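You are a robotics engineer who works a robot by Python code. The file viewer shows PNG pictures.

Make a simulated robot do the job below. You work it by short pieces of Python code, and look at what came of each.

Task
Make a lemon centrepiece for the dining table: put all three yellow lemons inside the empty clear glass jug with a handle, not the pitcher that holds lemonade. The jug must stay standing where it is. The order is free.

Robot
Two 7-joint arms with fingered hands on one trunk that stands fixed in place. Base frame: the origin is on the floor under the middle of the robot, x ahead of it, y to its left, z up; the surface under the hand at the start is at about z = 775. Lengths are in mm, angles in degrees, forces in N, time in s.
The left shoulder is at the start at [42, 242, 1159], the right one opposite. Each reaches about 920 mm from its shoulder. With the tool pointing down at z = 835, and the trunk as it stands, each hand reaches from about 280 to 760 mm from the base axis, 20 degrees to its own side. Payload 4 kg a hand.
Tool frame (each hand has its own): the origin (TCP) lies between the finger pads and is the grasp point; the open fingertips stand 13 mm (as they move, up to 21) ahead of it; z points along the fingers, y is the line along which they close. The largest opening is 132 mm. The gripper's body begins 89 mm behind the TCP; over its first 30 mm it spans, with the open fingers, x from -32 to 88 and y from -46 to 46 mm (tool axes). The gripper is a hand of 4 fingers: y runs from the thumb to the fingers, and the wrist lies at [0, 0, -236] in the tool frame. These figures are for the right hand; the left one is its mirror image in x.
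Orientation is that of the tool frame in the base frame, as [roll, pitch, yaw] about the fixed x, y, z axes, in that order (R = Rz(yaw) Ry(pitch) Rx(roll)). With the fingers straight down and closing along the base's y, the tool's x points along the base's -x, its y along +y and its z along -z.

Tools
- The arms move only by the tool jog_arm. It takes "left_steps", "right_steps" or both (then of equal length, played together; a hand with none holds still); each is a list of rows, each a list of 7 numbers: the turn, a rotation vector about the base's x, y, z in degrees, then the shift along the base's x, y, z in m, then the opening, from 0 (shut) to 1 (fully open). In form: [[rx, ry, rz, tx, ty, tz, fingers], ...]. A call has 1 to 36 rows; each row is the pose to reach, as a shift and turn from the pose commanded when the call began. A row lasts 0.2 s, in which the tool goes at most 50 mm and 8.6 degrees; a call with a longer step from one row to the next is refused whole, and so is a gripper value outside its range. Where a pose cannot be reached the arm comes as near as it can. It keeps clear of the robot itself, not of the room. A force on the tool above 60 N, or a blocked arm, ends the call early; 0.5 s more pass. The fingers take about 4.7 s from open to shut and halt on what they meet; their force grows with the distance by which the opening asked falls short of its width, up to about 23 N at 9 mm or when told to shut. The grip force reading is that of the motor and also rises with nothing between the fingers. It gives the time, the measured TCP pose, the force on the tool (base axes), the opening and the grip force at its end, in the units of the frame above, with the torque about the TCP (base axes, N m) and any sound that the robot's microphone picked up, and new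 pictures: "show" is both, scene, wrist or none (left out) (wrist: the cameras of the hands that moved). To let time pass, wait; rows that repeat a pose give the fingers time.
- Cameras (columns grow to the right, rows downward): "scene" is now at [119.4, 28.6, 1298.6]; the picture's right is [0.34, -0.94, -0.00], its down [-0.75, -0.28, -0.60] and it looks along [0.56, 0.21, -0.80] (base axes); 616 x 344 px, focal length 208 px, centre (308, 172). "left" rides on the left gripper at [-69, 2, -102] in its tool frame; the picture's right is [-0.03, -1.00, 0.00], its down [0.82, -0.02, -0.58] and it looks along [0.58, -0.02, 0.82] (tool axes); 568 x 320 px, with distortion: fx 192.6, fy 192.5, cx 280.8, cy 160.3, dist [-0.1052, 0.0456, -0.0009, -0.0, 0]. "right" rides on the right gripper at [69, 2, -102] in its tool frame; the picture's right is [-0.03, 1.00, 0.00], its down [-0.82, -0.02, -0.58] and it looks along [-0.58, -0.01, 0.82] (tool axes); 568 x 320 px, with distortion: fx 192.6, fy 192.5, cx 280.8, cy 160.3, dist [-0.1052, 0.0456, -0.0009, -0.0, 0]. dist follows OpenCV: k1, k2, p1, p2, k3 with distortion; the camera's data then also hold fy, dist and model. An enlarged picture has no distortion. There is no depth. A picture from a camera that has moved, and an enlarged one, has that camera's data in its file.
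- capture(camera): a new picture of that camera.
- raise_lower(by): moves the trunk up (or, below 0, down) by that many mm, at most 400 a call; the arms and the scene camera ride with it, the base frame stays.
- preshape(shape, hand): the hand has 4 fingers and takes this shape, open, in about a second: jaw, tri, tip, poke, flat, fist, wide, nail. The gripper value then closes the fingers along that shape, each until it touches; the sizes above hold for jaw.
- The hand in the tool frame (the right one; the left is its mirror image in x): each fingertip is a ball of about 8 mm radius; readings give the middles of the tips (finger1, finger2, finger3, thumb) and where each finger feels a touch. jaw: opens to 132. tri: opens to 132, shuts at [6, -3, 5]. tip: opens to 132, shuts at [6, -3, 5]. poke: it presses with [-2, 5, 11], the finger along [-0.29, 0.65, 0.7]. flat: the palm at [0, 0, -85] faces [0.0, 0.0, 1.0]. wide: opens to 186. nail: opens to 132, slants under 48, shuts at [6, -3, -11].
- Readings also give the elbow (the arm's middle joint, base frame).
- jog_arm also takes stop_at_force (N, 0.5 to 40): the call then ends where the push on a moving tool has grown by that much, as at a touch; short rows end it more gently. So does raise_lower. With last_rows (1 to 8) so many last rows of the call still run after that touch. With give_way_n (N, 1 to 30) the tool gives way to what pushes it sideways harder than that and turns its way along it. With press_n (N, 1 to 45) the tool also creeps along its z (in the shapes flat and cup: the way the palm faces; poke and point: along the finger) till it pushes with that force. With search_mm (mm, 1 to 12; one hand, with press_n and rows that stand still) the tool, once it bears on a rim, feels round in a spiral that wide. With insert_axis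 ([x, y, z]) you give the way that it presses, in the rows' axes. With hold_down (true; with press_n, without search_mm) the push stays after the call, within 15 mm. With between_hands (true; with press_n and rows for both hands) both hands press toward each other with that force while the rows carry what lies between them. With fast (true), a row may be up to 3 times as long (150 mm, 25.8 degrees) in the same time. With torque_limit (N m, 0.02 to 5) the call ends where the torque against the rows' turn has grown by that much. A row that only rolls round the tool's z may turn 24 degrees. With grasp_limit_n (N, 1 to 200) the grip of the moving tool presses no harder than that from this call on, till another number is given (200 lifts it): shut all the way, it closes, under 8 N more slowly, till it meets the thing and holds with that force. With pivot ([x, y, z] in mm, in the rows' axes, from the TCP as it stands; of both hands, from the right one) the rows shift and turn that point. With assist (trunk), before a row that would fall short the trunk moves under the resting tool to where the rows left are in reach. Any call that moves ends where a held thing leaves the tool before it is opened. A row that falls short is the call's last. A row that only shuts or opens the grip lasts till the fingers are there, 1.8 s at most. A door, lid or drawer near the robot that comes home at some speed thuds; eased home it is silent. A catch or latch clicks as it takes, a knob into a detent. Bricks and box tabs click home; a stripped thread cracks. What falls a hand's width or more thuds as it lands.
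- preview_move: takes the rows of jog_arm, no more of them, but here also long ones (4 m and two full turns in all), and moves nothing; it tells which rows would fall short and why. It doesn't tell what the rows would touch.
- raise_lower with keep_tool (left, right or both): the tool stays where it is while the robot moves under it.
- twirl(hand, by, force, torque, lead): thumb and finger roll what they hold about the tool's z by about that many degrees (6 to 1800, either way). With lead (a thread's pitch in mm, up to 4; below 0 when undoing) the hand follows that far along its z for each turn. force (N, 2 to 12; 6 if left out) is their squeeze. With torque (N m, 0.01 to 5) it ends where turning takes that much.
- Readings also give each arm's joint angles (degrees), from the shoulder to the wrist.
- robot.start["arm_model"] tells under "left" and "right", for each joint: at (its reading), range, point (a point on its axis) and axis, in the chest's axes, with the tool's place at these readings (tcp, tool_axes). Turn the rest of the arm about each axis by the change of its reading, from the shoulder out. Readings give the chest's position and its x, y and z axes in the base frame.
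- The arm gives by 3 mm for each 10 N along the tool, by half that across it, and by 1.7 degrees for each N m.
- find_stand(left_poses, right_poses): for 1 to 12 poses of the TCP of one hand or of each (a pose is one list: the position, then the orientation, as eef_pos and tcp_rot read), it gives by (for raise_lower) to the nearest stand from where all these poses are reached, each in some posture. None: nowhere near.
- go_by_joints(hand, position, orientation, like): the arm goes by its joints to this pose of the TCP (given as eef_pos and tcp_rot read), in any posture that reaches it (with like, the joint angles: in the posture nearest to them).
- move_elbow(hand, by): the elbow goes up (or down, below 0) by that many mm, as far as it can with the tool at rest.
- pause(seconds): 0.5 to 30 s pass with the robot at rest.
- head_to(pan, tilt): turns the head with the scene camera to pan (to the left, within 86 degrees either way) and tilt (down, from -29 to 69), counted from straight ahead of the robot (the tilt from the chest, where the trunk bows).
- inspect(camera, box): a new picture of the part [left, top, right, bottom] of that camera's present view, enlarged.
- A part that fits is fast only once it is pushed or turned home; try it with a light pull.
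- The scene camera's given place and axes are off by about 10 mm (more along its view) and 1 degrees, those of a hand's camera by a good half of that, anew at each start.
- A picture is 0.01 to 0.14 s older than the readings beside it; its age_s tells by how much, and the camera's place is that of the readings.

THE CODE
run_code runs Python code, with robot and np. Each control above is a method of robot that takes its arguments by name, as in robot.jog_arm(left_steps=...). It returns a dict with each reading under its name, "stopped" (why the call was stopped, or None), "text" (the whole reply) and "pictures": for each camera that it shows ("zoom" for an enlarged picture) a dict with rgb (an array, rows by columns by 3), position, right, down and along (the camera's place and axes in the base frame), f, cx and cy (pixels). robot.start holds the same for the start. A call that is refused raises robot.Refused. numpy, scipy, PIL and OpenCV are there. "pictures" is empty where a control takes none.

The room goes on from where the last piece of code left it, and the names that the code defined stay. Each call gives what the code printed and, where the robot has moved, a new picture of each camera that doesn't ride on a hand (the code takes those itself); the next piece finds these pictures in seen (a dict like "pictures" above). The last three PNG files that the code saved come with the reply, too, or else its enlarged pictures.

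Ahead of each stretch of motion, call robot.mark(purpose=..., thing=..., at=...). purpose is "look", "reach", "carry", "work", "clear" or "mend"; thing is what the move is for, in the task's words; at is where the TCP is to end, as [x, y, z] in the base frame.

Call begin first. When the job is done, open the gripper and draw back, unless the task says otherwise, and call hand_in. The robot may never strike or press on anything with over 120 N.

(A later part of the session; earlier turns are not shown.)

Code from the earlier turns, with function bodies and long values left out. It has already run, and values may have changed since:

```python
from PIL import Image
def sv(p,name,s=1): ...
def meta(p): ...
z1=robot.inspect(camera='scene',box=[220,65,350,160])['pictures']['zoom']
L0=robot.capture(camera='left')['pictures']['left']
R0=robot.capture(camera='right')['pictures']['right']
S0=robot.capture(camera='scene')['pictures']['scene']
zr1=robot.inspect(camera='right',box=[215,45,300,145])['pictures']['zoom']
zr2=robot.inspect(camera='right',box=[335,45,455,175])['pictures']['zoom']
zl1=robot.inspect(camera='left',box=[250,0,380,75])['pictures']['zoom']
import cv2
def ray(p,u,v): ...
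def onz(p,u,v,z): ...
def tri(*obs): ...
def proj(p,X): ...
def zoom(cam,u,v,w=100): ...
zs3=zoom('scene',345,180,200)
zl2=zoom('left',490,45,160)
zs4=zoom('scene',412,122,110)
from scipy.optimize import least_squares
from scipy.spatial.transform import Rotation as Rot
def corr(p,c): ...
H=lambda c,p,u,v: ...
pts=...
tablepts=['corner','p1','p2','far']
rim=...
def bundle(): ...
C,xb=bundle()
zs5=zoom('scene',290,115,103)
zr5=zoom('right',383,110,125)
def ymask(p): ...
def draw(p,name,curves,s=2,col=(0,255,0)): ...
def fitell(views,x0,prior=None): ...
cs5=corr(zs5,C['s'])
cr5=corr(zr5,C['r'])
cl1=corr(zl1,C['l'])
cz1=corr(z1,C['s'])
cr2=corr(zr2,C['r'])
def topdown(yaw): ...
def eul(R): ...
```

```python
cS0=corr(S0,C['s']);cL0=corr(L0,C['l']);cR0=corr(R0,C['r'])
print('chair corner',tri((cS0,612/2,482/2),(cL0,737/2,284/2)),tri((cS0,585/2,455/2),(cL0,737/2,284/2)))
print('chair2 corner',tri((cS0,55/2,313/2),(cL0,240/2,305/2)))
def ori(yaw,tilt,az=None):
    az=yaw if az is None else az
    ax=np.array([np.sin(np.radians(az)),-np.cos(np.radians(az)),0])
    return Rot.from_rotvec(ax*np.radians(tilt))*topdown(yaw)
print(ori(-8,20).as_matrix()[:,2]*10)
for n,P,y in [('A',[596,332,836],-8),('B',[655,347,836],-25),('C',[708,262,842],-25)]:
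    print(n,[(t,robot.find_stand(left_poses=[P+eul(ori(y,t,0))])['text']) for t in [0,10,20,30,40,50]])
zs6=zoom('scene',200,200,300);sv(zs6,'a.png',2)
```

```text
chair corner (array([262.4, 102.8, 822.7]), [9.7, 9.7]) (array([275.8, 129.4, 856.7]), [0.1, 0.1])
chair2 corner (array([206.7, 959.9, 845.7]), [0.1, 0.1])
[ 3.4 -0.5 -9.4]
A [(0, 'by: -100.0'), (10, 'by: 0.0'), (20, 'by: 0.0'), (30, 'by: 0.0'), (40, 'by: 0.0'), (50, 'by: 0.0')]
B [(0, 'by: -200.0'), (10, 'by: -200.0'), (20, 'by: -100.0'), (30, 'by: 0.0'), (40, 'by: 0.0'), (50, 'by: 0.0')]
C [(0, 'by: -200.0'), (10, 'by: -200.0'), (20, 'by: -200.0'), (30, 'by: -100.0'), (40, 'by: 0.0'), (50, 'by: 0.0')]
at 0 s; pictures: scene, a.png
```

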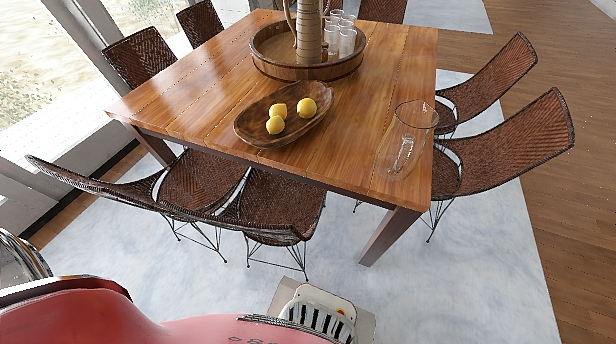

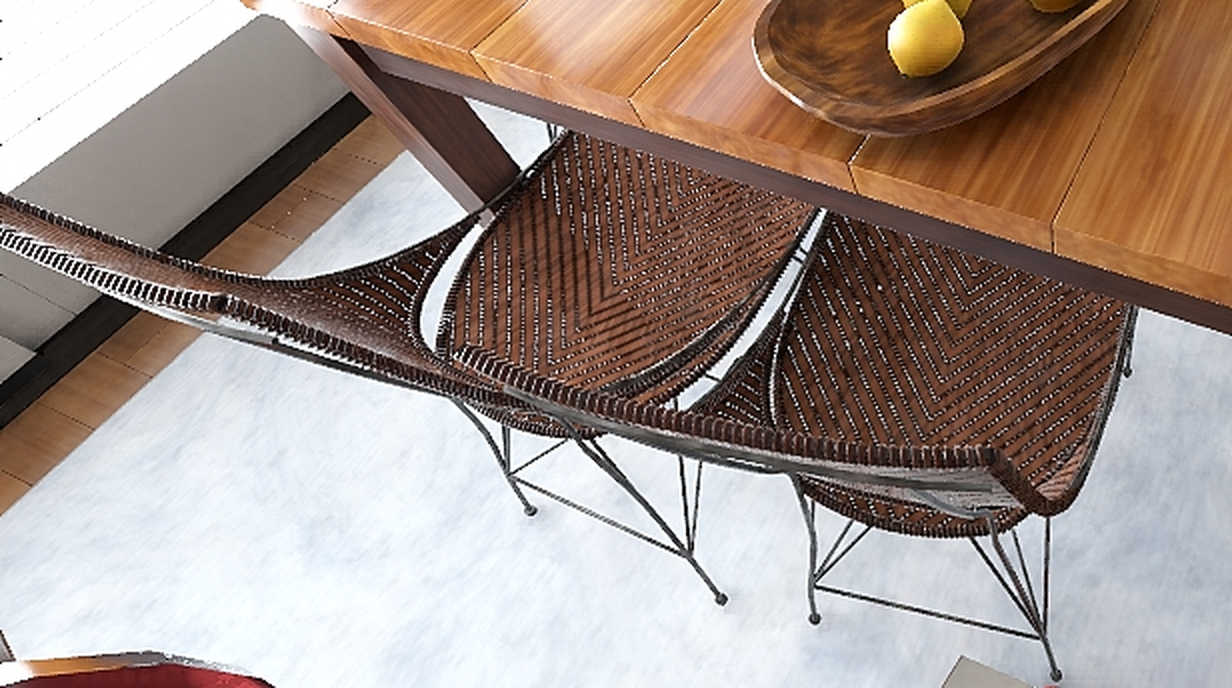

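```python
from scipy.spatial.transform import Slerp
from scipy.ndimage import gaussian_filter1d
cmd={h:[np.array(robot.start[h+'_eef_pos'],float),Rot.from_euler('xyz',robot.start[h+'_tcp_rot'],degrees=True)] for h in ['left','right']}
def path(h,wps,Rend,grip,n=None,vmax=42,blend=25,rspan=(0,1)):
    P0,R0_=cmd[h];W=np.array([P0]+[np.array(w,float) for w in wps])
    d=np.r_[0,np.cumsum(np.linalg.norm(np.diff(W,axis=0),axis=1))];N=max(int(d[-1]),20)
    s=np.linspace(0,d[-1],N);Q=np.stack([np.interp(s,d,W[:,i]) for i in range(3)],1)
    if len(W)>2:
        E=np.r_[2*Q[0]-Q[:0:-1],Q,2*Q[-1]-Q[-2::-1]]
        Q=gaussian_filter1d(E,blend,axis=0)[N-1:2*N-1]
    a=np.r_[0,np.cumsum(np.linalg.norm(np.diff(Q,axis=0),axis=1))];L=max(a[-1],1e-6)
    rv=(Rend*R0_.inv()).as_rotvec(degrees=True)
    for k in ([n] if n else range(3,37)):
        t=np.linspace(0,1,401);v=np.sin(np.pi/2*np.clip(np.minimum(t,1-t)/0.3,0,1));u=np.cumsum(v);u/=u[-1]
        f=np.interp(np.arange(1,k+1)/k,t,u)
        pos=np.stack([np.interp(f*L,a,Q[:,i]) for i in range(3)],1)-P0
        g=np.clip((f-rspan[0])/(rspan[1]-rspan[0]),0,1)
        rows=np.c_[g[:,None]*rv,pos/1000,np.full(k,grip)]
        D=np.diff(np.r_[np.zeros((1,7)),rows],axis=0)
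        if np.linalg.norm(D[:,3:6],axis=1).max()*1000<=vmax and np.linalg.norm(D[:,:3],axis=1).max()<=7.5:break
    return rows.tolist()
def commit(h,rows,r):
    if r['stopped']:
        cmd[h]=[np.array(r[h+'_eef_pos'],float),Rot.from_euler('xyz',r[h+'_tcp_rot'],degrees=True)]
    else:
        cmd[h]=[cmd[h][0]+np.array(rows[-1][3:6])*1000,Rot.from_rotvec(rows[-1][:3],degrees=True)*cmd[h][1]]
def show(r):
    for k in ['stopped','clock','left_eef_pos','left_tcp_rot','left_force','left_gripper_width','left_finger_force','left_fingertips','left_joint angles','left_elbow']:print(k,r.get(k))
RA=ori(-3,15);PA=np.array([595,332,836.])
pre=PA-RA.as_matrix()[:,2]*110
lr=path('left',[pre],RA,84/132)
rr=path('right',[[545,-340,1160]],cmd['right'][1],1.0,n=len(lr))
print(len(lr),pre)
print(robot.preview_move(left_steps=lr,right_steps=rr)['text'])
def rel(h,P,R,g=.6): return list((R*cmd[h][1].inv()).as_rotvec(degrees=True))+list((np.array(P)-cmd[h][0])/1000)+[g]
seq=[(pre,RA),(PA,RA),([590,300,1040],RA),([590,-66,1060],ori(-3,0)),([590,-66,990],ori(-3,0)),([590,-66,1060],ori(-3,0)),([630,347,950],ori(-25,15,0)),([655,347,836],ori(-25,15,0)),([680,262,950],ori(-25,20,0)),([708,262,840],ori(-25,20,0))]
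print(robot.preview_move(left_steps=[rel('left',*s) for s in seq],right_steps=[rr[-1]]*len(seq))['text'])
```

```text
11 [566.6 333.5 942.3]
every row is in reach
left fingertips at the last pose, as now bent (base frame): [[588.0, 406.0, 942.0], [553.0, 407.0, 932.0], [545.0, 259.0, 933.0], [580.0, 258.0, 942.0]]
right fingertips at the last pose, as now bent (base frame): [[526.0, -266.0, 1154.0], [562.0, -266.0, 1154.0], [562.0, -414.0, 1154.0], [526.0, -414.0, 1154.0]]
every row is in reach
left fingertips at the last pose, as now bent (base frame): [[753.0, 321.0, 851.0], [722.0, 336.0, 840.0], [664.0, 201.0, 819.0], [694.0, 186.0, 830.0]]
right fingertips at the last pose, as now bent (base frame): [[526.0, -266.0, 1154.0], [562.0, -266.0, 1154.0], [562.0, -414.0, 1154.0], [526.0, -414.0, 1154.0]]
at 0 s; pictures: scene
```

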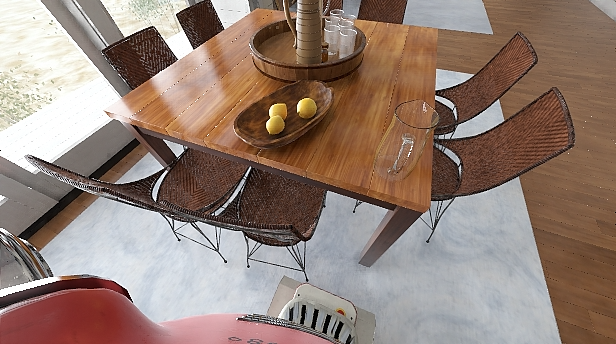

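```python
robot.mark(purpose='reach',thing='nearest yellow lemon',at=PA.tolist())
r=robot.jog_arm(left_steps=lr,right_steps=rr,show='wrist');commit('left',lr,r);commit('right',rr,r);show(r)
print(r['right_eef_pos'],r['right_elbow'],r['chest position'])
L1=robot.capture(camera='left')['pictures']['left'];R1=robot.capture(camera='right')['pictures']['right']
u,v=proj(L1,[620,320,832])[0];zl3=zoom('left',u,v,260)
sv(L1,'a.png',2);sv(R1,'b.png',2);sv(zl3,'c.png',2)
```

```text
stopped None
clock 3.5
left_eef_pos [565.0, 332.9, 941.4]
left_tcp_rot [179.9, 14.8, 177.0]
left_force [-0.2, 0.7, -0.9]
left_gripper_width 83.8
left_finger_force 0.1
left_fingertips [[-17.6, 49.5, 6.1], [17.3, 48.7, 6.0], [18.2, -48.9, 6.1], [-17.6, -49.5, 5.7]]
left_joint angles [121.0, 56.1, -123.8, 103.0, -88.4, 64.6, -48.3]
left_elbow [247.6, 523.5, 1241.4]
[544.6, -339.6, 1159.8] [264.2, -479.5, 1299.1] [22.5, 0.6, 1164.0]
at 3 s; pictures: scene, a.png, b.png, c.png
```

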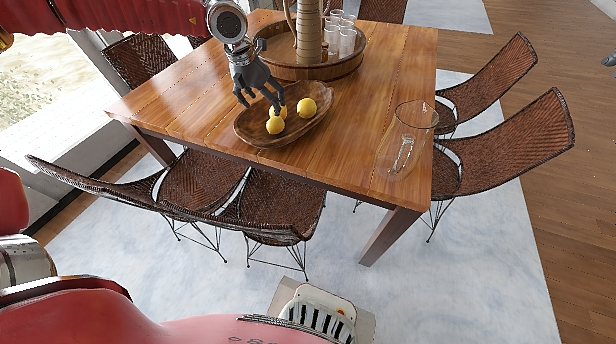

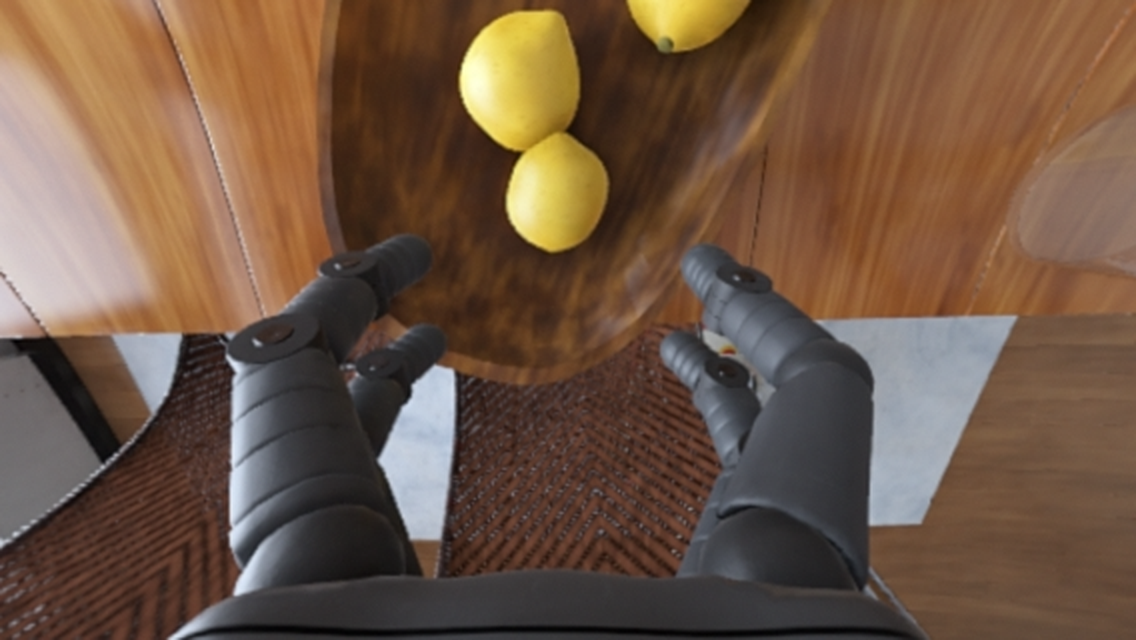

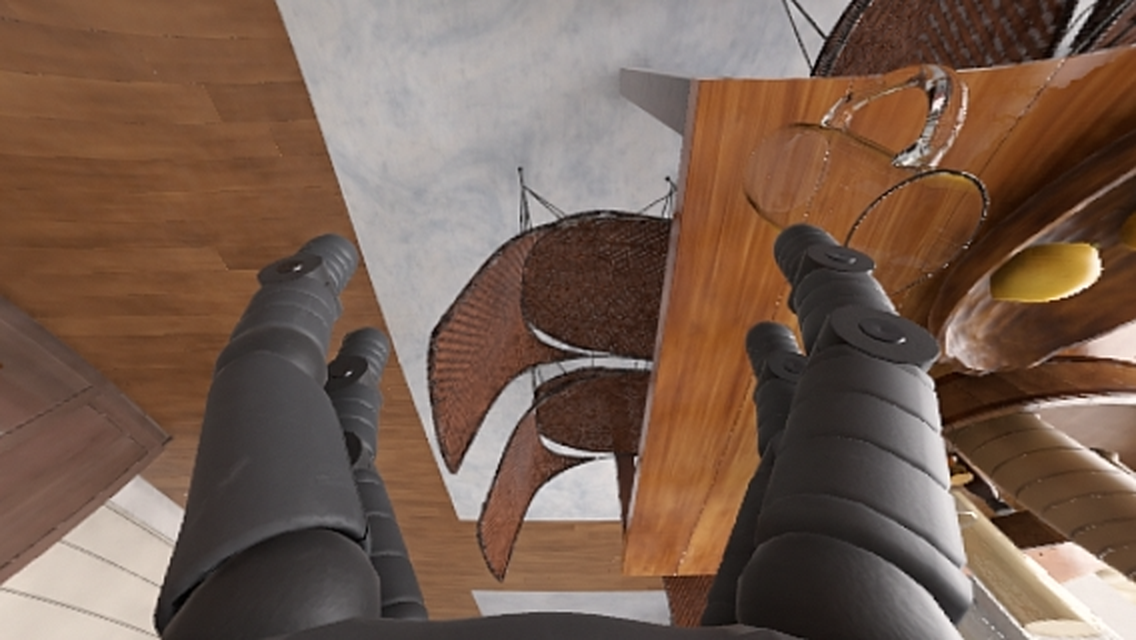

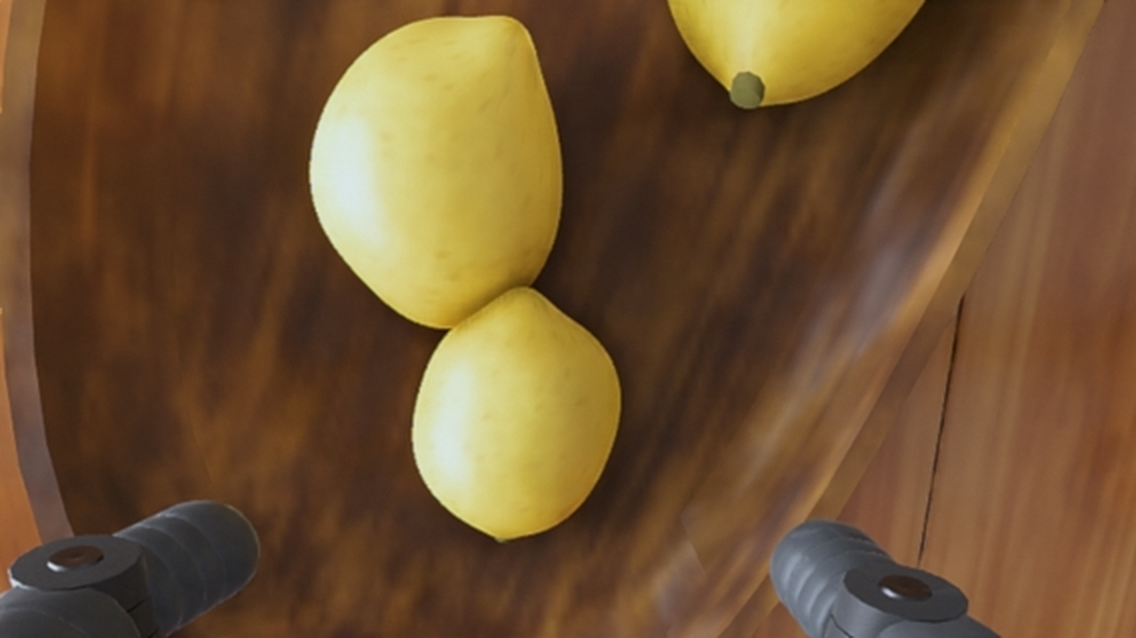

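```python
def tips(r,h='left'):
    R=Rot.from_euler('xyz',r[h+'_tcp_rot'],degrees=True)
    return R.apply(np.array(r[h+'_fingertips']))+np.array(r[h+'_eef_pos'])
def circ(p,X,rad,n=60):
    d=X-p['position'];d/=np.linalg.norm(d);a=np.cross(d,[0.3,0.2,1]);a/=np.linalg.norm(a);b=np.cross(d,a)
    t=np.linspace(0,2*np.pi,n,endpoint=False)[:,None]
    return proj(p,X+rad*(np.cos(t)*a+np.sin(t)*b))
r1=r;T1=tips(r1);print(T1)
zs7=zoom('scene',265,100,130)
draw(zs7,'a.png',[circ(corr(zs7,C['s']),X,8,16) for X in T1])
zl4=zoom('left',275,150,320)
draw(zl4,'b.png',[circ(corr(zl4,C['l']),X,8,30) for X in T1])
zr6=zoom('right',440,90,230)
t=np.linspace(0,2*np.pi,40);RIM=lambda x:np.c_[x[19]+x[22]*np.cos(t),x[20]+x[22]*np.sin(t),np.full(40,x[21])]
draw(zr6,'c.png',[proj(corr(zr6,C['r']),RIM(xb))])
```

```text
[[586.1 381.4 940.1]
 [552.4 382.3 931.3]
 [546.4 284.9 930.8]
 [580.9 282.5 940.3]]
at 3 s; pictures: a.png, b.png, c.png
```

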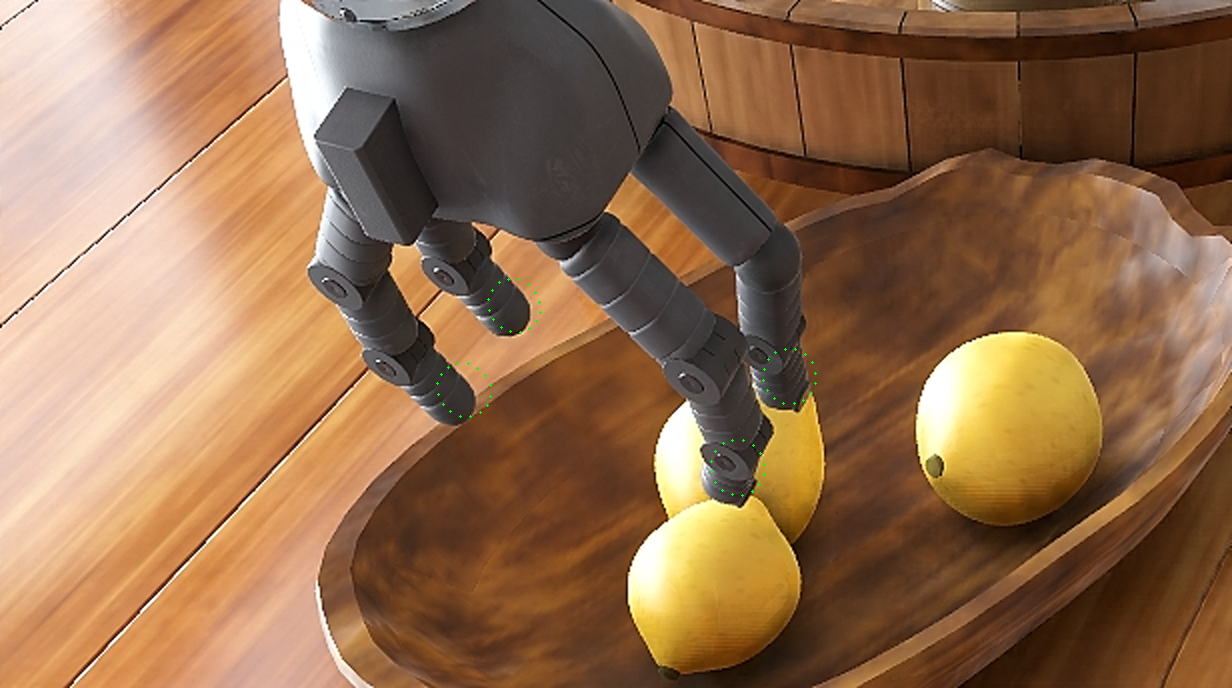

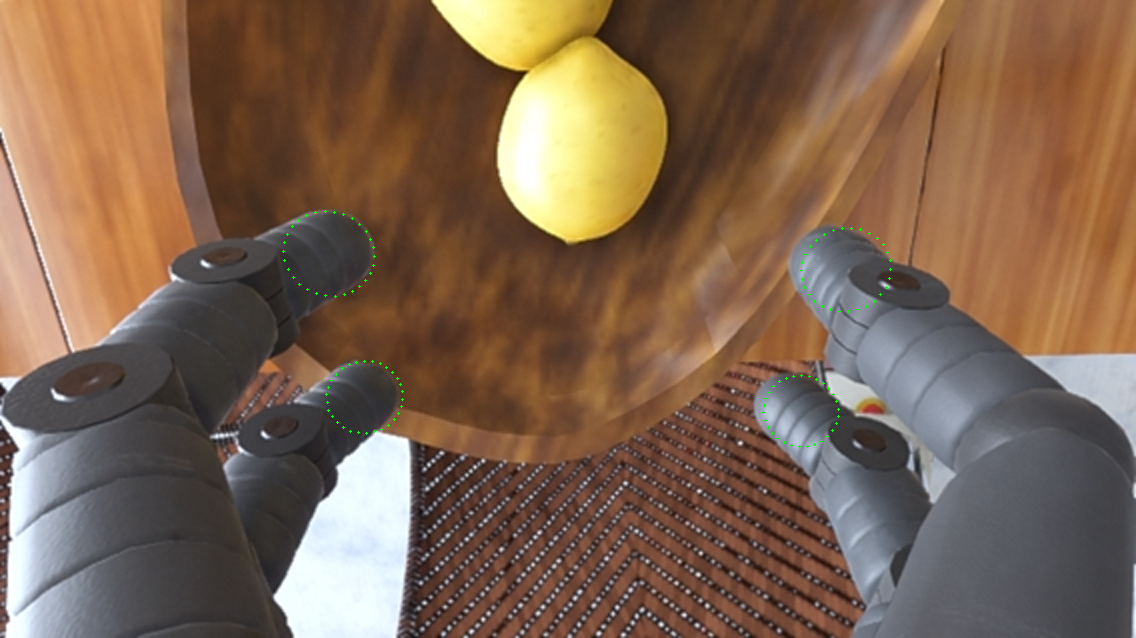

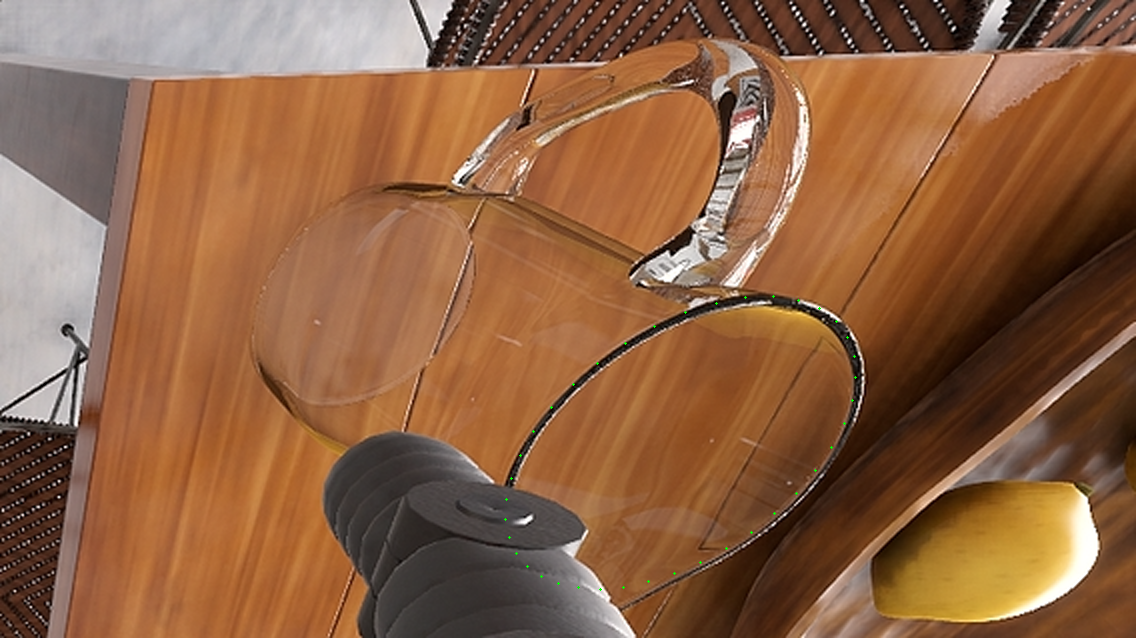

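```python
pts['corner']+=[H('r',zr6,154,81),H('l',L1,1018,315)]
pts['p1']+=[H('r',zr6,534,69),H('l',L1,969,315)]
pts['p2']+=[H('r',zr6,997,54)]
pts['Cstem']+=[H('l',zl3,747,90),H('s',zs5,726,319),H('r',zr5,474,402)]
pts['Ac']+=[H('l',zl3,517,420)]
pts['far']+=[H('r',R1,625,575)]
rim+=[H('r',zr6,*q) for q in [(513,475),(550,413),(620,349),(690,314),(760,299),(820,313),(855,355),(855,410),(828,463)]]
known=[(T1[0],H('s',zs7,503,309)),(T1[1],H('s',zs7,448,398)),(T1[2],H('s',zs7,729,477)),(T1[3],H('s',zs7,783,384)),
 (T1[0],H('l',zl4,327,253)),(T1[1],H('l',zl4,362,397)),(T1[2],H('l',zl4,793,409)),(T1[3],H('l',zl4,834,268))]
def bundle():
    names=list(pts)
    x0=np.concatenate([np.zeros(18),[775,595,-63,978,49]]+[tri(*[o[1:] for o in pts[n]])[0] for n in names])
    def res(x):
        C={'s':x[:6],'r':x[6:12],'l':x[12:18]};r=[]
        r+=list(x[:6]/[6,6,9,.6,.6,.6])+list(x[6:12]/[3.5,3.5,5,.35,.35,.35])+list(x[12:18]/[3.5,3.5,5,.35,.35,.35])
        r.append((x[18]-775)/4)
        for X,(c,p,u,v) in known:
            o,d=ray(corr(p,C[c]),u,v);r+=list(np.cross(X-o,d)/1.2)
        for i,n in enumerate(names):
            X=x[23+3*i:26+3*i]
            if n in tablepts:r.append((X[2]-x[18])/0.7)
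            for c,p,u,v in pts[n]:
                o,d=ray(corr(p,C[c]),u,v);w=X-o
                r+=list(np.cross(w/np.linalg.norm(w),d)/(max(1.0/p['f'],0.002)))
        for c,p,u,v in rim:
            P=onz(corr(p,C[c]),u,v,x[21]);r.append((np.linalg.norm(P[:2]-x[19:21])-x[22])/1.5)
        return np.array(r)
    s=least_squares(res,x0,loss='soft_l1');x=s.x
    sd=np.sqrt(np.diag(np.linalg.inv(s.jac.T@s.jac)))
    print('cost',s.cost,'cams',x[:18].reshape(3,6),'table',x[18],'rim',x[19:23],sd[18:23])
    for i,n in enumerate(names):print(n,x[23+3*i:26+3*i],sd[23+3*i:26+3*i])
    return {'s':x[:6],'r':x[6:12],'l':x[12:18]},x
C,xb=bundle()
cs5=corr(zs5,C['s']);cr5=corr(zr5,C['r']);cl1=corr(zl1,C['l']);cl3=corr(zl3,C['l'])
vA=[(cs5,[(338,470),(352,420),(392,384),(440,362),(540,408),(558,465),(540,525),(490,566),(440,579),(350,530)]),(cr5,[(790,150),(770,100),(660,86),(605,135),(581,200),(600,248),(765,212),(722,255)]),(cl1,[(472,150),(490,60),(686,90),(665,25),(665,195),(610,250),(490,225)]),(cl3,[(412,430),(425,370),(450,330),(595,337),(621,400),(605,465),(565,517),(470,525),(430,485)])]
vB=[(cs5,[(372,310),(385,262),(420,230),(480,215),(580,260),(589,320),(575,380),(383,372)]),(cr5,[(583,350),(600,293),(590,395),(790,330),(770,283)]),(cl3,[(310,175),(330,95),(380,40),(440,17),(545,90),(563,180),(545,260),(390,307),(335,245),(430,327)])]
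print('A',fitell(vA,[594,332,830,-8,15,35,28]));print('B',fitell(vB,[655,345,830,-25,10,35,28]))
print('Atip',tri((cs5,495/2,360/2),(cr5,661/2,286/2),(cl3,524/2,293/2)))
print('Btip',tri((cs5,563/2,219/2),(cl3,510/2,23/2)))
cz1=corr(z1,C['s']);cL1=corr(L1,C['l'])
for z in [835,845,855]:
    print(z,np.array([onz(cz1,*q,z)[:2] for q in [(240,284),(320,258),(400,208),(460,160)]]).tolist().__len__(),np.array([onz(cz1,*q,z)[:2] for q in [(240,284),(320,258),(400,208),(460,160)]]).ravel(),np.array([onz(cL1,q[0]/2,q[1]/2,z)[:2] for q in [(600,355),(690,255),(770,120),(820,15)]]).ravel())
```

```text
cost 44.385893847582246 cams [[  5.  -10.    4.1  -0.1  -1.1   0.1]
 [  2.   -1.2  -0.7  -0.1  -0.7  -0.1]
 [  1.6   0.4  -7.4   0.3   0.1  -0.3]] table 773.0663778071191 rim [594.4 -66.4 983.9  49. ] [2.  1.7 1.4 1.6 0.4]
corner [ 496.5 -187.9  772.9] [1.7 1.8 2.1]
p1 [497.1 -18.6 773. ] [1.6 1.6 2. ]
p2 [497.6 180.7 773.2] [1.6 1.6 2. ]
Astem [566.9 336.3 817.6] [1.8 1.6 2.6]
Cstem [675.3 276.2 843.1] [1.2 0.9 1.8]
Cc [711.5 260.2 838.9] [3.6 2.5 4.4]
Ac [601.7 332.2 830.3] [1.  0.9 2.1]
spout [655.6 -69.3 985.5] [2.6 1.7 3. ]
far [1804.2 -189.   773.1] [17.2  7.   2.1]
A (array([601.5, 332. , 829.9, -20.7,   5.5,  32.2,  29. ]), 0.74)
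B (array([659.6, 349.9, 831.4, -45.8,  61.8,  35.6,  31.5]), 1.04)
Atip (array([633.6, 329.3, 845. ]), [1.2, 1.7, 0.9])
Btip (array([683.8, 331.3, 858.2]), [0.7, 0.7])
835 4 [509.8 318.5 562.4 266.5 648.8 223.1 736.  192.2] [500.6 306.5 566.  252.9 641.5 213.7 690.3 195.3]
845 4 [501.7 312.2 553.2 261.4 637.7 218.9 723.1 188.6] [505.3 307.6 567.9 256.3 640.1 218.8 686.7 201.2]
855 4 [493.6 306.  543.9 256.3 626.6 214.7 710.1 185.1] [510.1 308.7 569.8 259.7 638.7 223.9 683.2 207.1]
at 3 s; pictures: none, as the robot has not moved
```

```python
def go(wps,R,grip,vmax=42,blend=25,rspan=(0,1),extra=None,n=None,**kw):
    rows=path('left',wps,R,grip,vmax=vmax,blend=blend,rspan=rspan,n=n)
    if extra: rows+= [rows[-1][:6]+[g] for g in extra]
    t=robot.preview_move(left_steps=rows)['text']
    assert t.startswith('every row is in reach'),t
    r=robot.jog_arm(left_steps=rows,**kw);commit('left',rows,r);show(r);return r
RA=Rot.from_euler('x',-7,degrees=True)*ori(-1,12);zA=RA.as_matrix()[:,2]
PA=np.array([601.5,332,830.])-3*zA
robot.mark(purpose='reach',thing='nearest yellow lemon',at=PA.tolist())
r=go([PA-45*zA,PA],RA,67/132,vmax=22,blend=12,rspan=(0,.6),extra=[0,0],grasp_limit_n=10)
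print(r['text'])
sv(robot.capture(camera='left')['pictures']['left'],'a.png',2);sv(zoom('scene',278,112,130),'b.png',2)
```

```text
stopped None
clock 8.0
left_eef_pos [598.6, 329.9, 832.9]
left_tcp_rot [-172.7, 12.1, -179.3]
left_force [-0.3, 0.0, 0.4]
left_gripper_width 44.0
left_finger_force 9.9
left_fingertips [[-18.4, 26.1, 5.2], [17.5, 28.6, 3.7], [17.6, -23.7, 4.0], [-19.5, -29.5, 4.8]]
left_joint angles [106.2, 51.0, -123.5, 88.6, -82.4, 51.7, -56.0]
left_elbow [284.6, 502.4, 1189.0]
clock: 8.0
left_eef_pos: [598.6, 329.9, 832.9]
left_tcp_rot: [-172.7, 12.1, -179.3]
left_force: [-0.3, 0.0, 0.4]
left_mean force: [0.15, -0.34, 0.12]
left_ft_torque: [-0.01, 0.0, -0.02]
left_gripper_width: 44.0
left_finger_force: 9.9
left_shape: jaw
left_fingertips: [[-18.4, 26.1, 5.2], [17.5, 28.6, 3.7], [17.6, -23.7, 4.0], [-19.5, -29.5, 4.8]]
left_touch: [[-15.5, 22.0, 5.1], [16.6, 23.8, 4.5], [15.4, -19.8, 4.4], [-15.3, -26.0, 4.6]]
left_joint angles: [106.2, 51.0, -123.5, 88.6, -82.4, 51.7, -56.0]
left_elbow: [284.6, 502.4, 1189.0]
right_eef_pos: [544.9, -339.2, 1158.8]
right_tcp_rot: [180.0, -0.1, -180.0]
right_force: [0.2, 0.0, -0.1]
right_mean force: [0.18, 0.07, -0.18]
right_ft_torque: [-0.03, -0.02, 0.0]
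right_gripper_width: 131.9
right_finger_force: 0.0
right_shape: jaw
right_fingertips: [[18.4, 73.7, 5.1], [-17.7, 74.7, 4.8], [-17.4, -74.3, 4.7], [17.9, -74.3, 4.8]]
right_joint angles: [128.2, 47.3, -103.7, 79.6, 110.1, -105.1, -57.7]
right_elbow: [264.2, -479.5, 1299.1]
left joints allow a turn about the tool's z of: [110.0, -230.0]
trunk travel left (down, up): [-386.0, 369.0]
chest position: [23.1, 0.3, 1163.9]
chest axes: [[0.9964, 0.0, -0.0849], [0.0, 1.0, 0.0], [0.0849, 0.0, 0.9964]]
head pan, tilt: [20.2, 53.3]
at 8 s; pictures: scene, a.png, b.png
```

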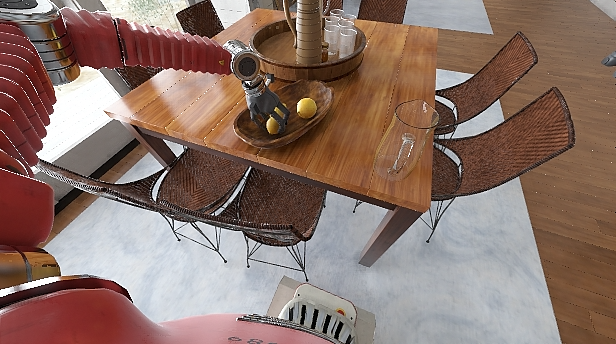

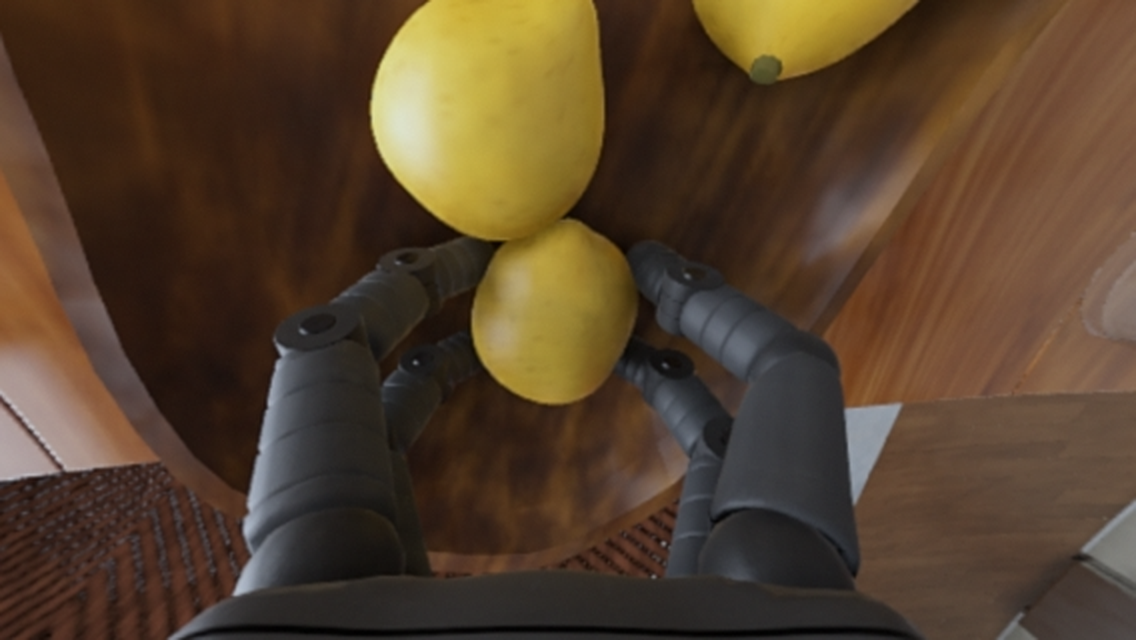

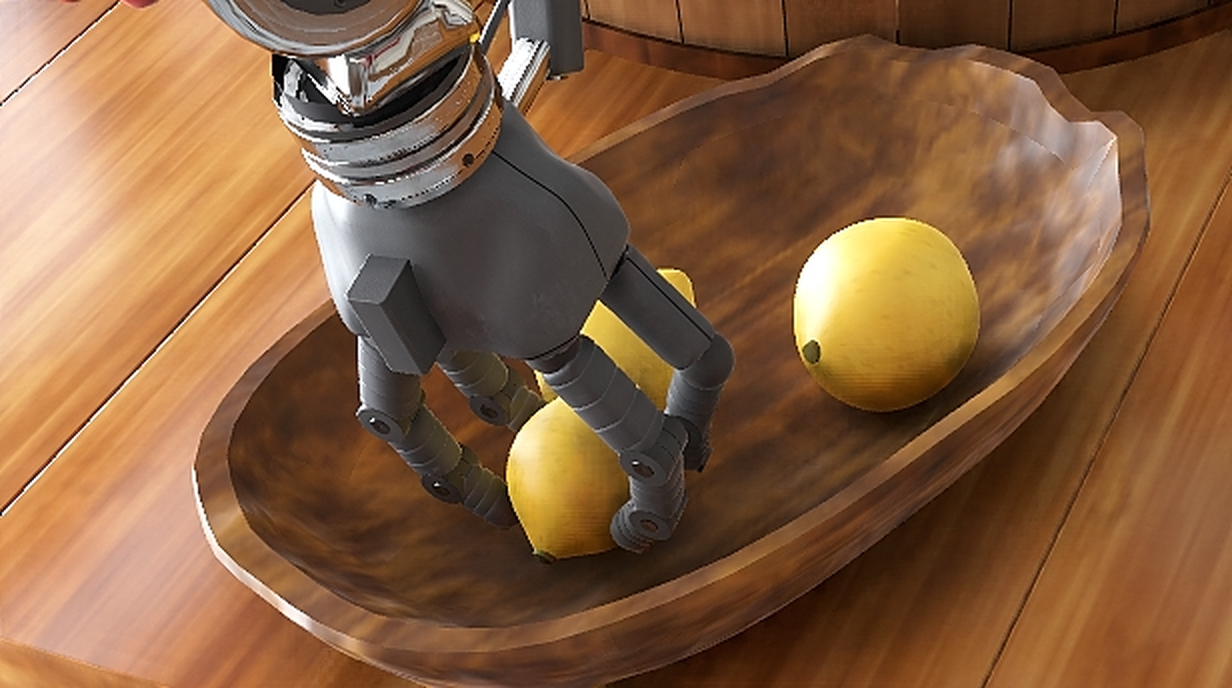

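```python
L2=robot.capture(camera='left')['pictures']['left'];r2=r
def totool(r,X):
    return Rot.from_euler('xyz',r['left_tcp_rot'],degrees=True).inv().apply(np.array(X)-np.array(r['left_eef_pos']))
def ontoolx(r,p,u,v,x):
    o,d=ray(corr(p,C['l']),u,v);a=totool(r,o);b=totool(r,o+d)-a;return a+b*(x-a[0])/b[0]
for q,x in [((405,259),-26),((317,325),-27),((693,274),-27),((670,363),10),((420,359),10)]:print(ontoolx(r,L2,q[0]/2,q[1]/2,x))
J=np.array([595.5,-66.4]);RJ=ori(-3,0)
robot.mark(purpose='carry',thing='first lemon to the glass jug',at=[J[0],J[1],996])
r=go([[592,334,940],[592,200,1062],[J[0],J[1],1062],[J[0],J[1],1028]],RJ,0,vmax=40,blend=25,rspan=(.1,.8))
def look():
    a=robot.capture(camera='left')['pictures']['left'];b=zoom('scene',425,115,150);c=zoom('right',465,115,200)
    for p,k,n in [(a,'l','a.png'),(b,'s','b.png'),(c,'r','c.png')]:
        q=corr(p,C[k]);draw(p,n,[proj(q,RIM(xb))]+[circ(q,X,8,14) for X in tips(r)])
    return a,b,c
V3=look();r3=r
```

```text
[-26.   42.4 -14.2]
[-27.   49.8 -46.8]
[-27.  -34.7 -20.3]
[ 10.  -37.5 -13.2]
[ 10.   44.8 -14.3]
stopped None
clock 12.2
left_eef_pos [596.3, -67.3, 1028.0]
left_tcp_rot [-179.8, 0.0, 177.2]
left_force [-0.4, -0.7, -1.6]
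left_gripper_width 43.5
left_finger_force 9.9
left_fingertips [[-18.4, 26.1, 5.2], [18.8, 29.1, 5.8], [16.9, -25.1, 4.7], [-19.5, -29.5, 4.8]]
left_joint angles [115.0, -6.3, -110.8, 50.7, -59.9, 85.9, -40.5]
left_elbow [370.7, 176.6, 1270.8]
at 12 s; pictures: scene, a.png, b.png, c.png
```

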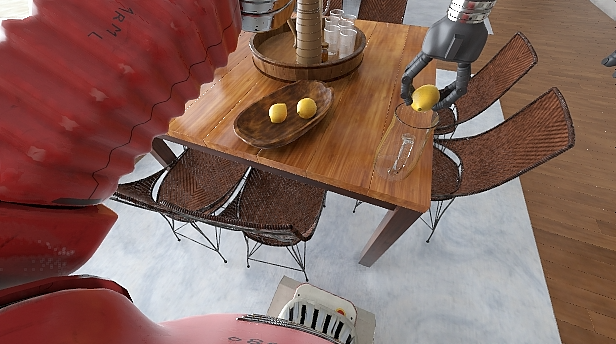

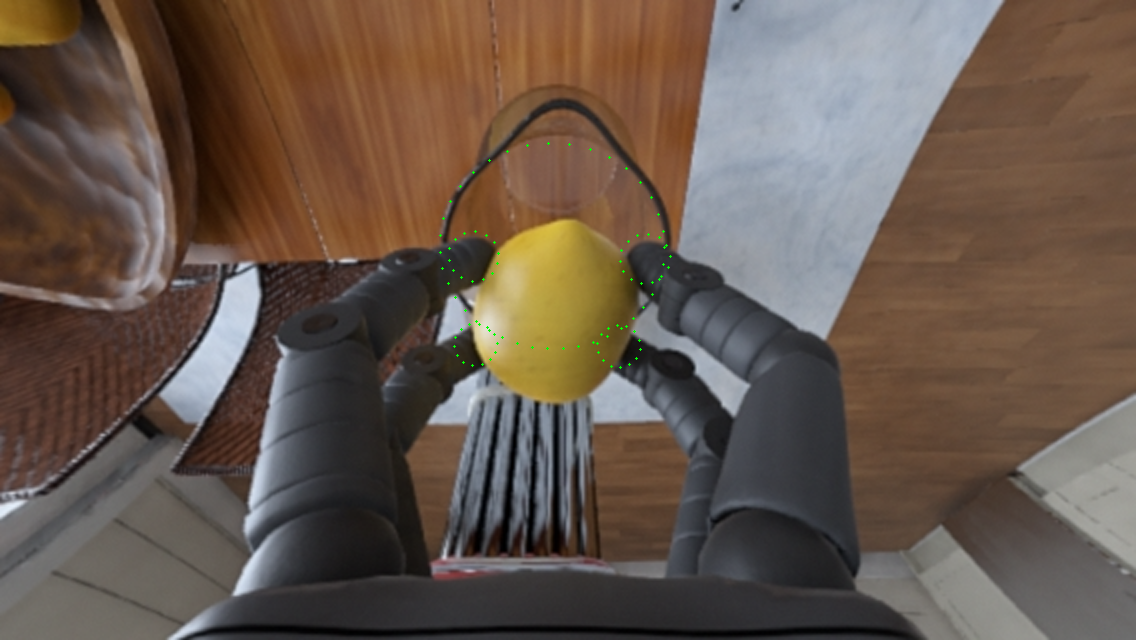

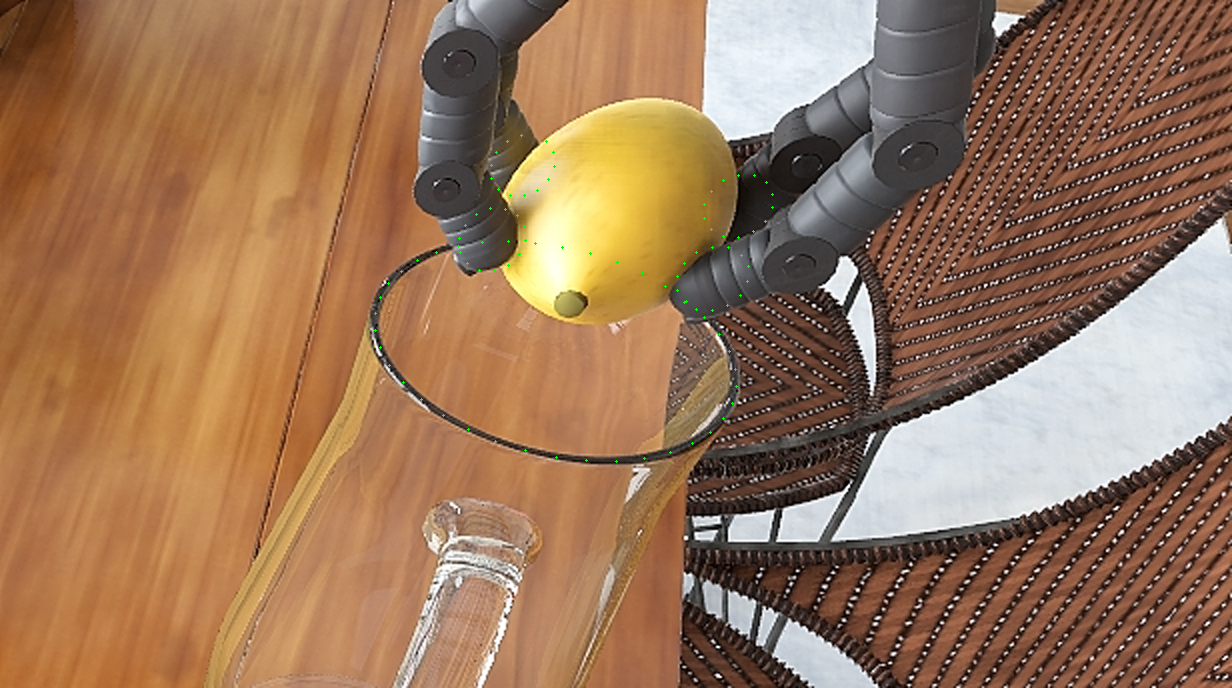

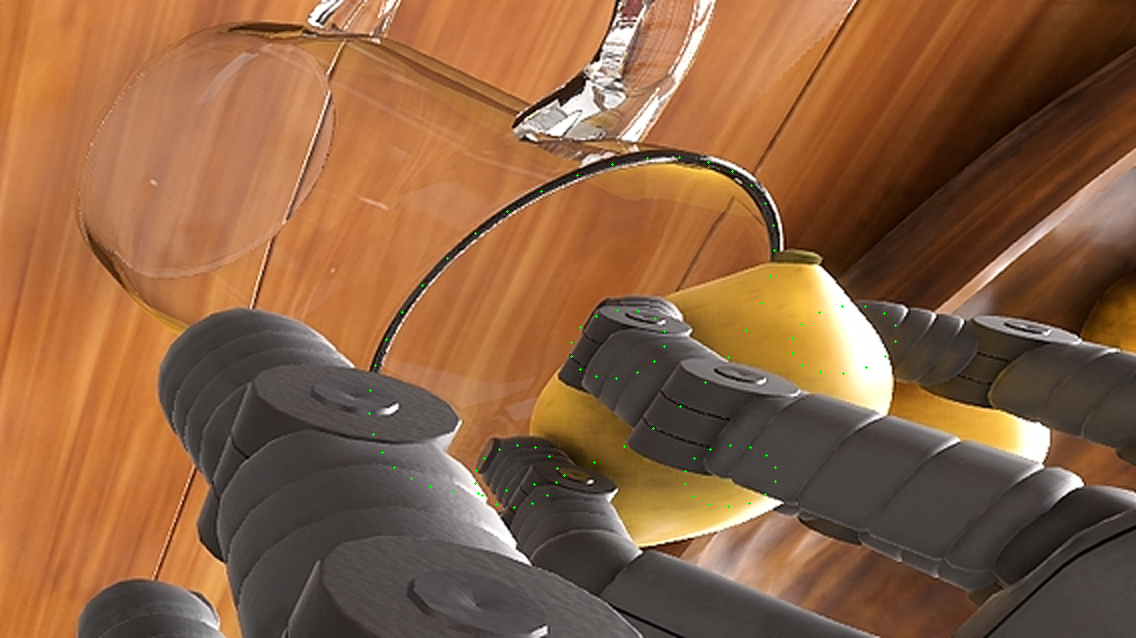

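```python
r=go([[594.8,-65.8,997]],RJ,0,vmax=12,stop_at_force=3)
if not r['stopped']:
    robot.mark(purpose='clear',thing='first lemon in the glass jug',at=[595,-66,997])
    r=robot.jog_arm(left_steps=[[0,0,0,0,0,0,57/132]]);print(r['text'])
V4=look()
```

```text
stopped None
clock 13.9
left_eef_pos [593.1, -66.5, 997.0]
left_tcp_rot [-179.8, 0.0, 177.2]
left_force [0.0, 0.5, -0.7]
left_gripper_width 43.4
left_finger_force 9.8
left_fingertips [[-18.4, 26.1, 5.2], [18.8, 29.1, 5.8], [16.9, -25.1, 4.7], [-19.5, -29.5, 4.8]]
left_joint angles [112.8, -5.5, -111.8, 53.3, -61.4, 82.8, -39.2]
left_elbow [378.2, 179.0, 1255.9]
clock: 15.7
left_eef_pos: [592.7, -66.1, 997.2]
left_tcp_rot: [-179.8, 0.0, 177.2]
left_force: [-0.5, 0.6, 1.2]
left_mean force: [0.12, 0.08, -0.42]
left_ft_torque: [0.01, 0.02, 0.02]
left_gripper_width: 57.2
left_finger_force: 0.0
left_shape: jaw
left_fingertips: [[-17.8, 36.7, 4.8], [17.7, 36.1, 5.4], [18.2, -36.2, 5.3], [-17.0, -36.7, 5.3]]
left_touch: [-, [22.8, 39.0, 12.4], -, -]
left_joint angles: [112.8, -5.4, -111.8, 53.5, -61.4, 82.8, -39.1]
left_elbow: [378.2, 179.0, 1255.9]
right_eef_pos: [544.9, -339.3, 1158.8]
right_tcp_rot: [180.0, -0.1, -180.0]
right_force: [-0.8, 0.9, 0.4]
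right_mean force: [0.12, -0.05, -0.03]
right_ft_torque: [0.02, 0.0, 0.02]
right_gripper_width: 131.9
right_finger_force: 0.0
right_shape: jaw
right_fingertips: [[18.4, 73.7, 5.1], [-17.7, 74.7, 4.8], [-17.4, -74.3, 4.7], [17.9, -74.3, 4.8]]
right_joint angles: [128.2, 47.3, -103.7, 79.6, 110.1, -105.1, -57.7]
right_elbow: [264.2, -479.5, 1299.1]
left joints allow a turn about the tool's z of: [130.0, -220.0]
trunk travel left (down, up): [-386.0, 369.0]
chest position: [24.0, -0.4, 1164.8]
chest axes: [[0.9964, 0.0, -0.0846], [0.0, 1.0, 0.0001], [0.0846, -0.0001, 0.9964]]
head pan, tilt: [20.2, 53.3]
heard: thud
at 16 s; pictures: scene, a.png, b.png, c.png
```

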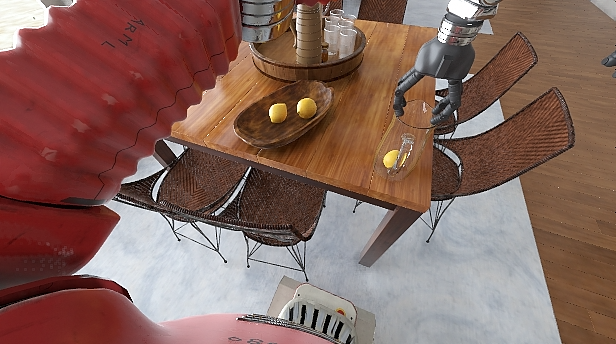

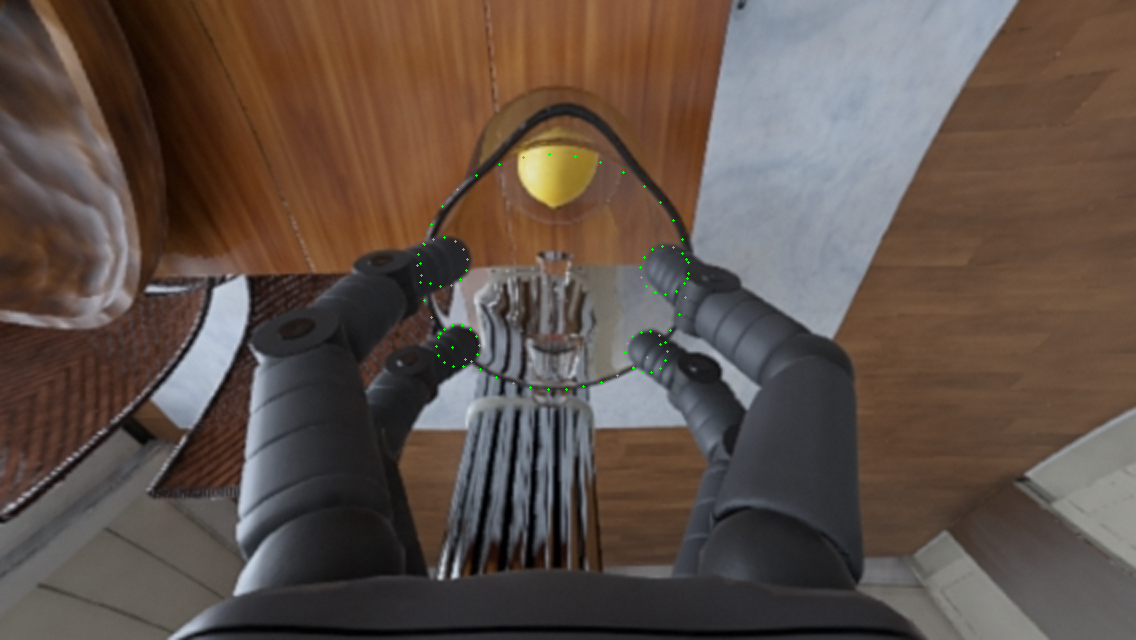

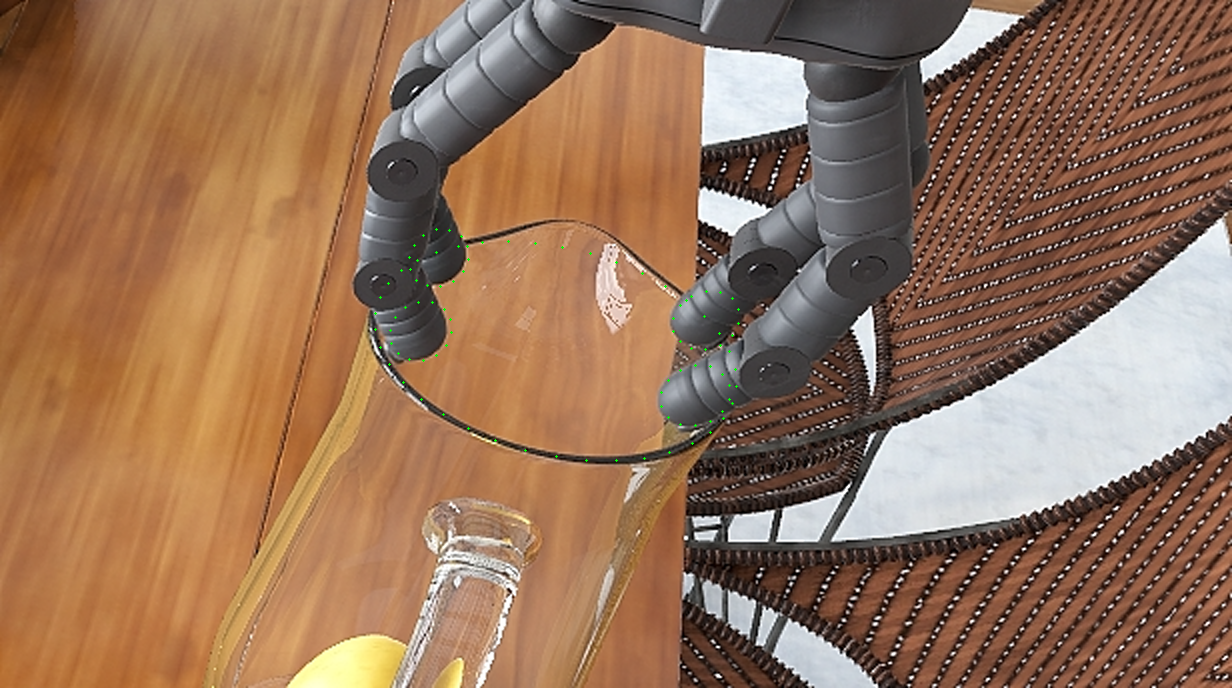

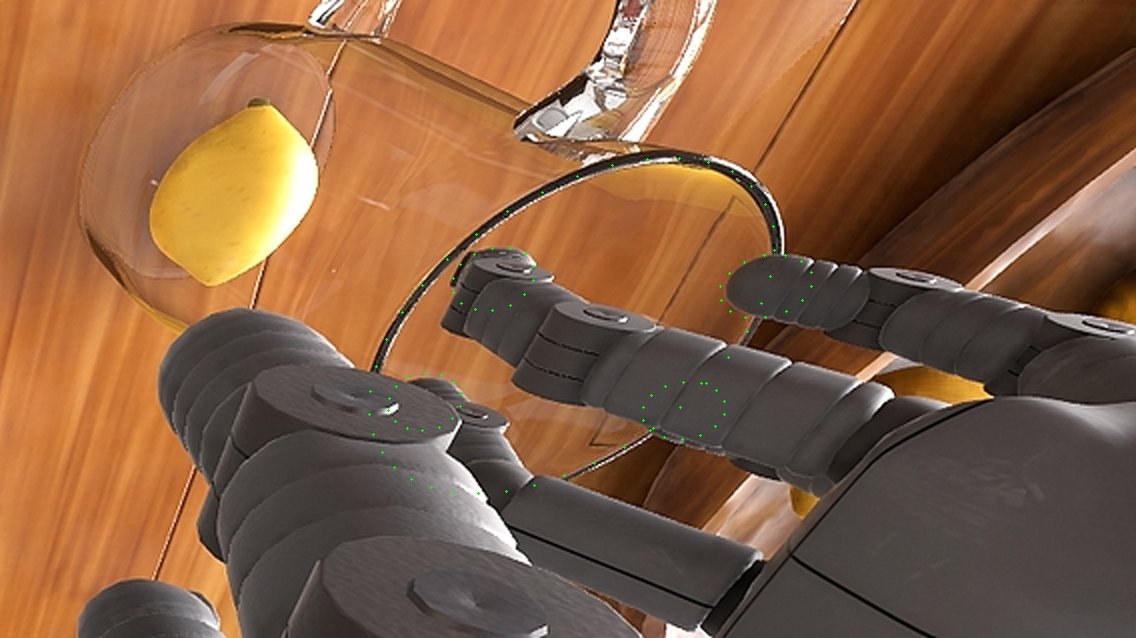

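```python
zs8=zoom('scene',290,115,103);sv(zs8,'a.png',2);print(meta(zs8))
```

```text
{'position': array([ 119.5,   28.4, 1298.5]), 'right': array([ 0.3, -0.9, -0. ]), 'down': array([-0.8, -0.3, -0.6]), 'along': array([ 0.6,  0.2, -0.8]), 'f': 1243.9, 'cx': 418.6, 'cy': 515.9, 'age_s': 0.018}
at 16 s; pictures: a.png
```

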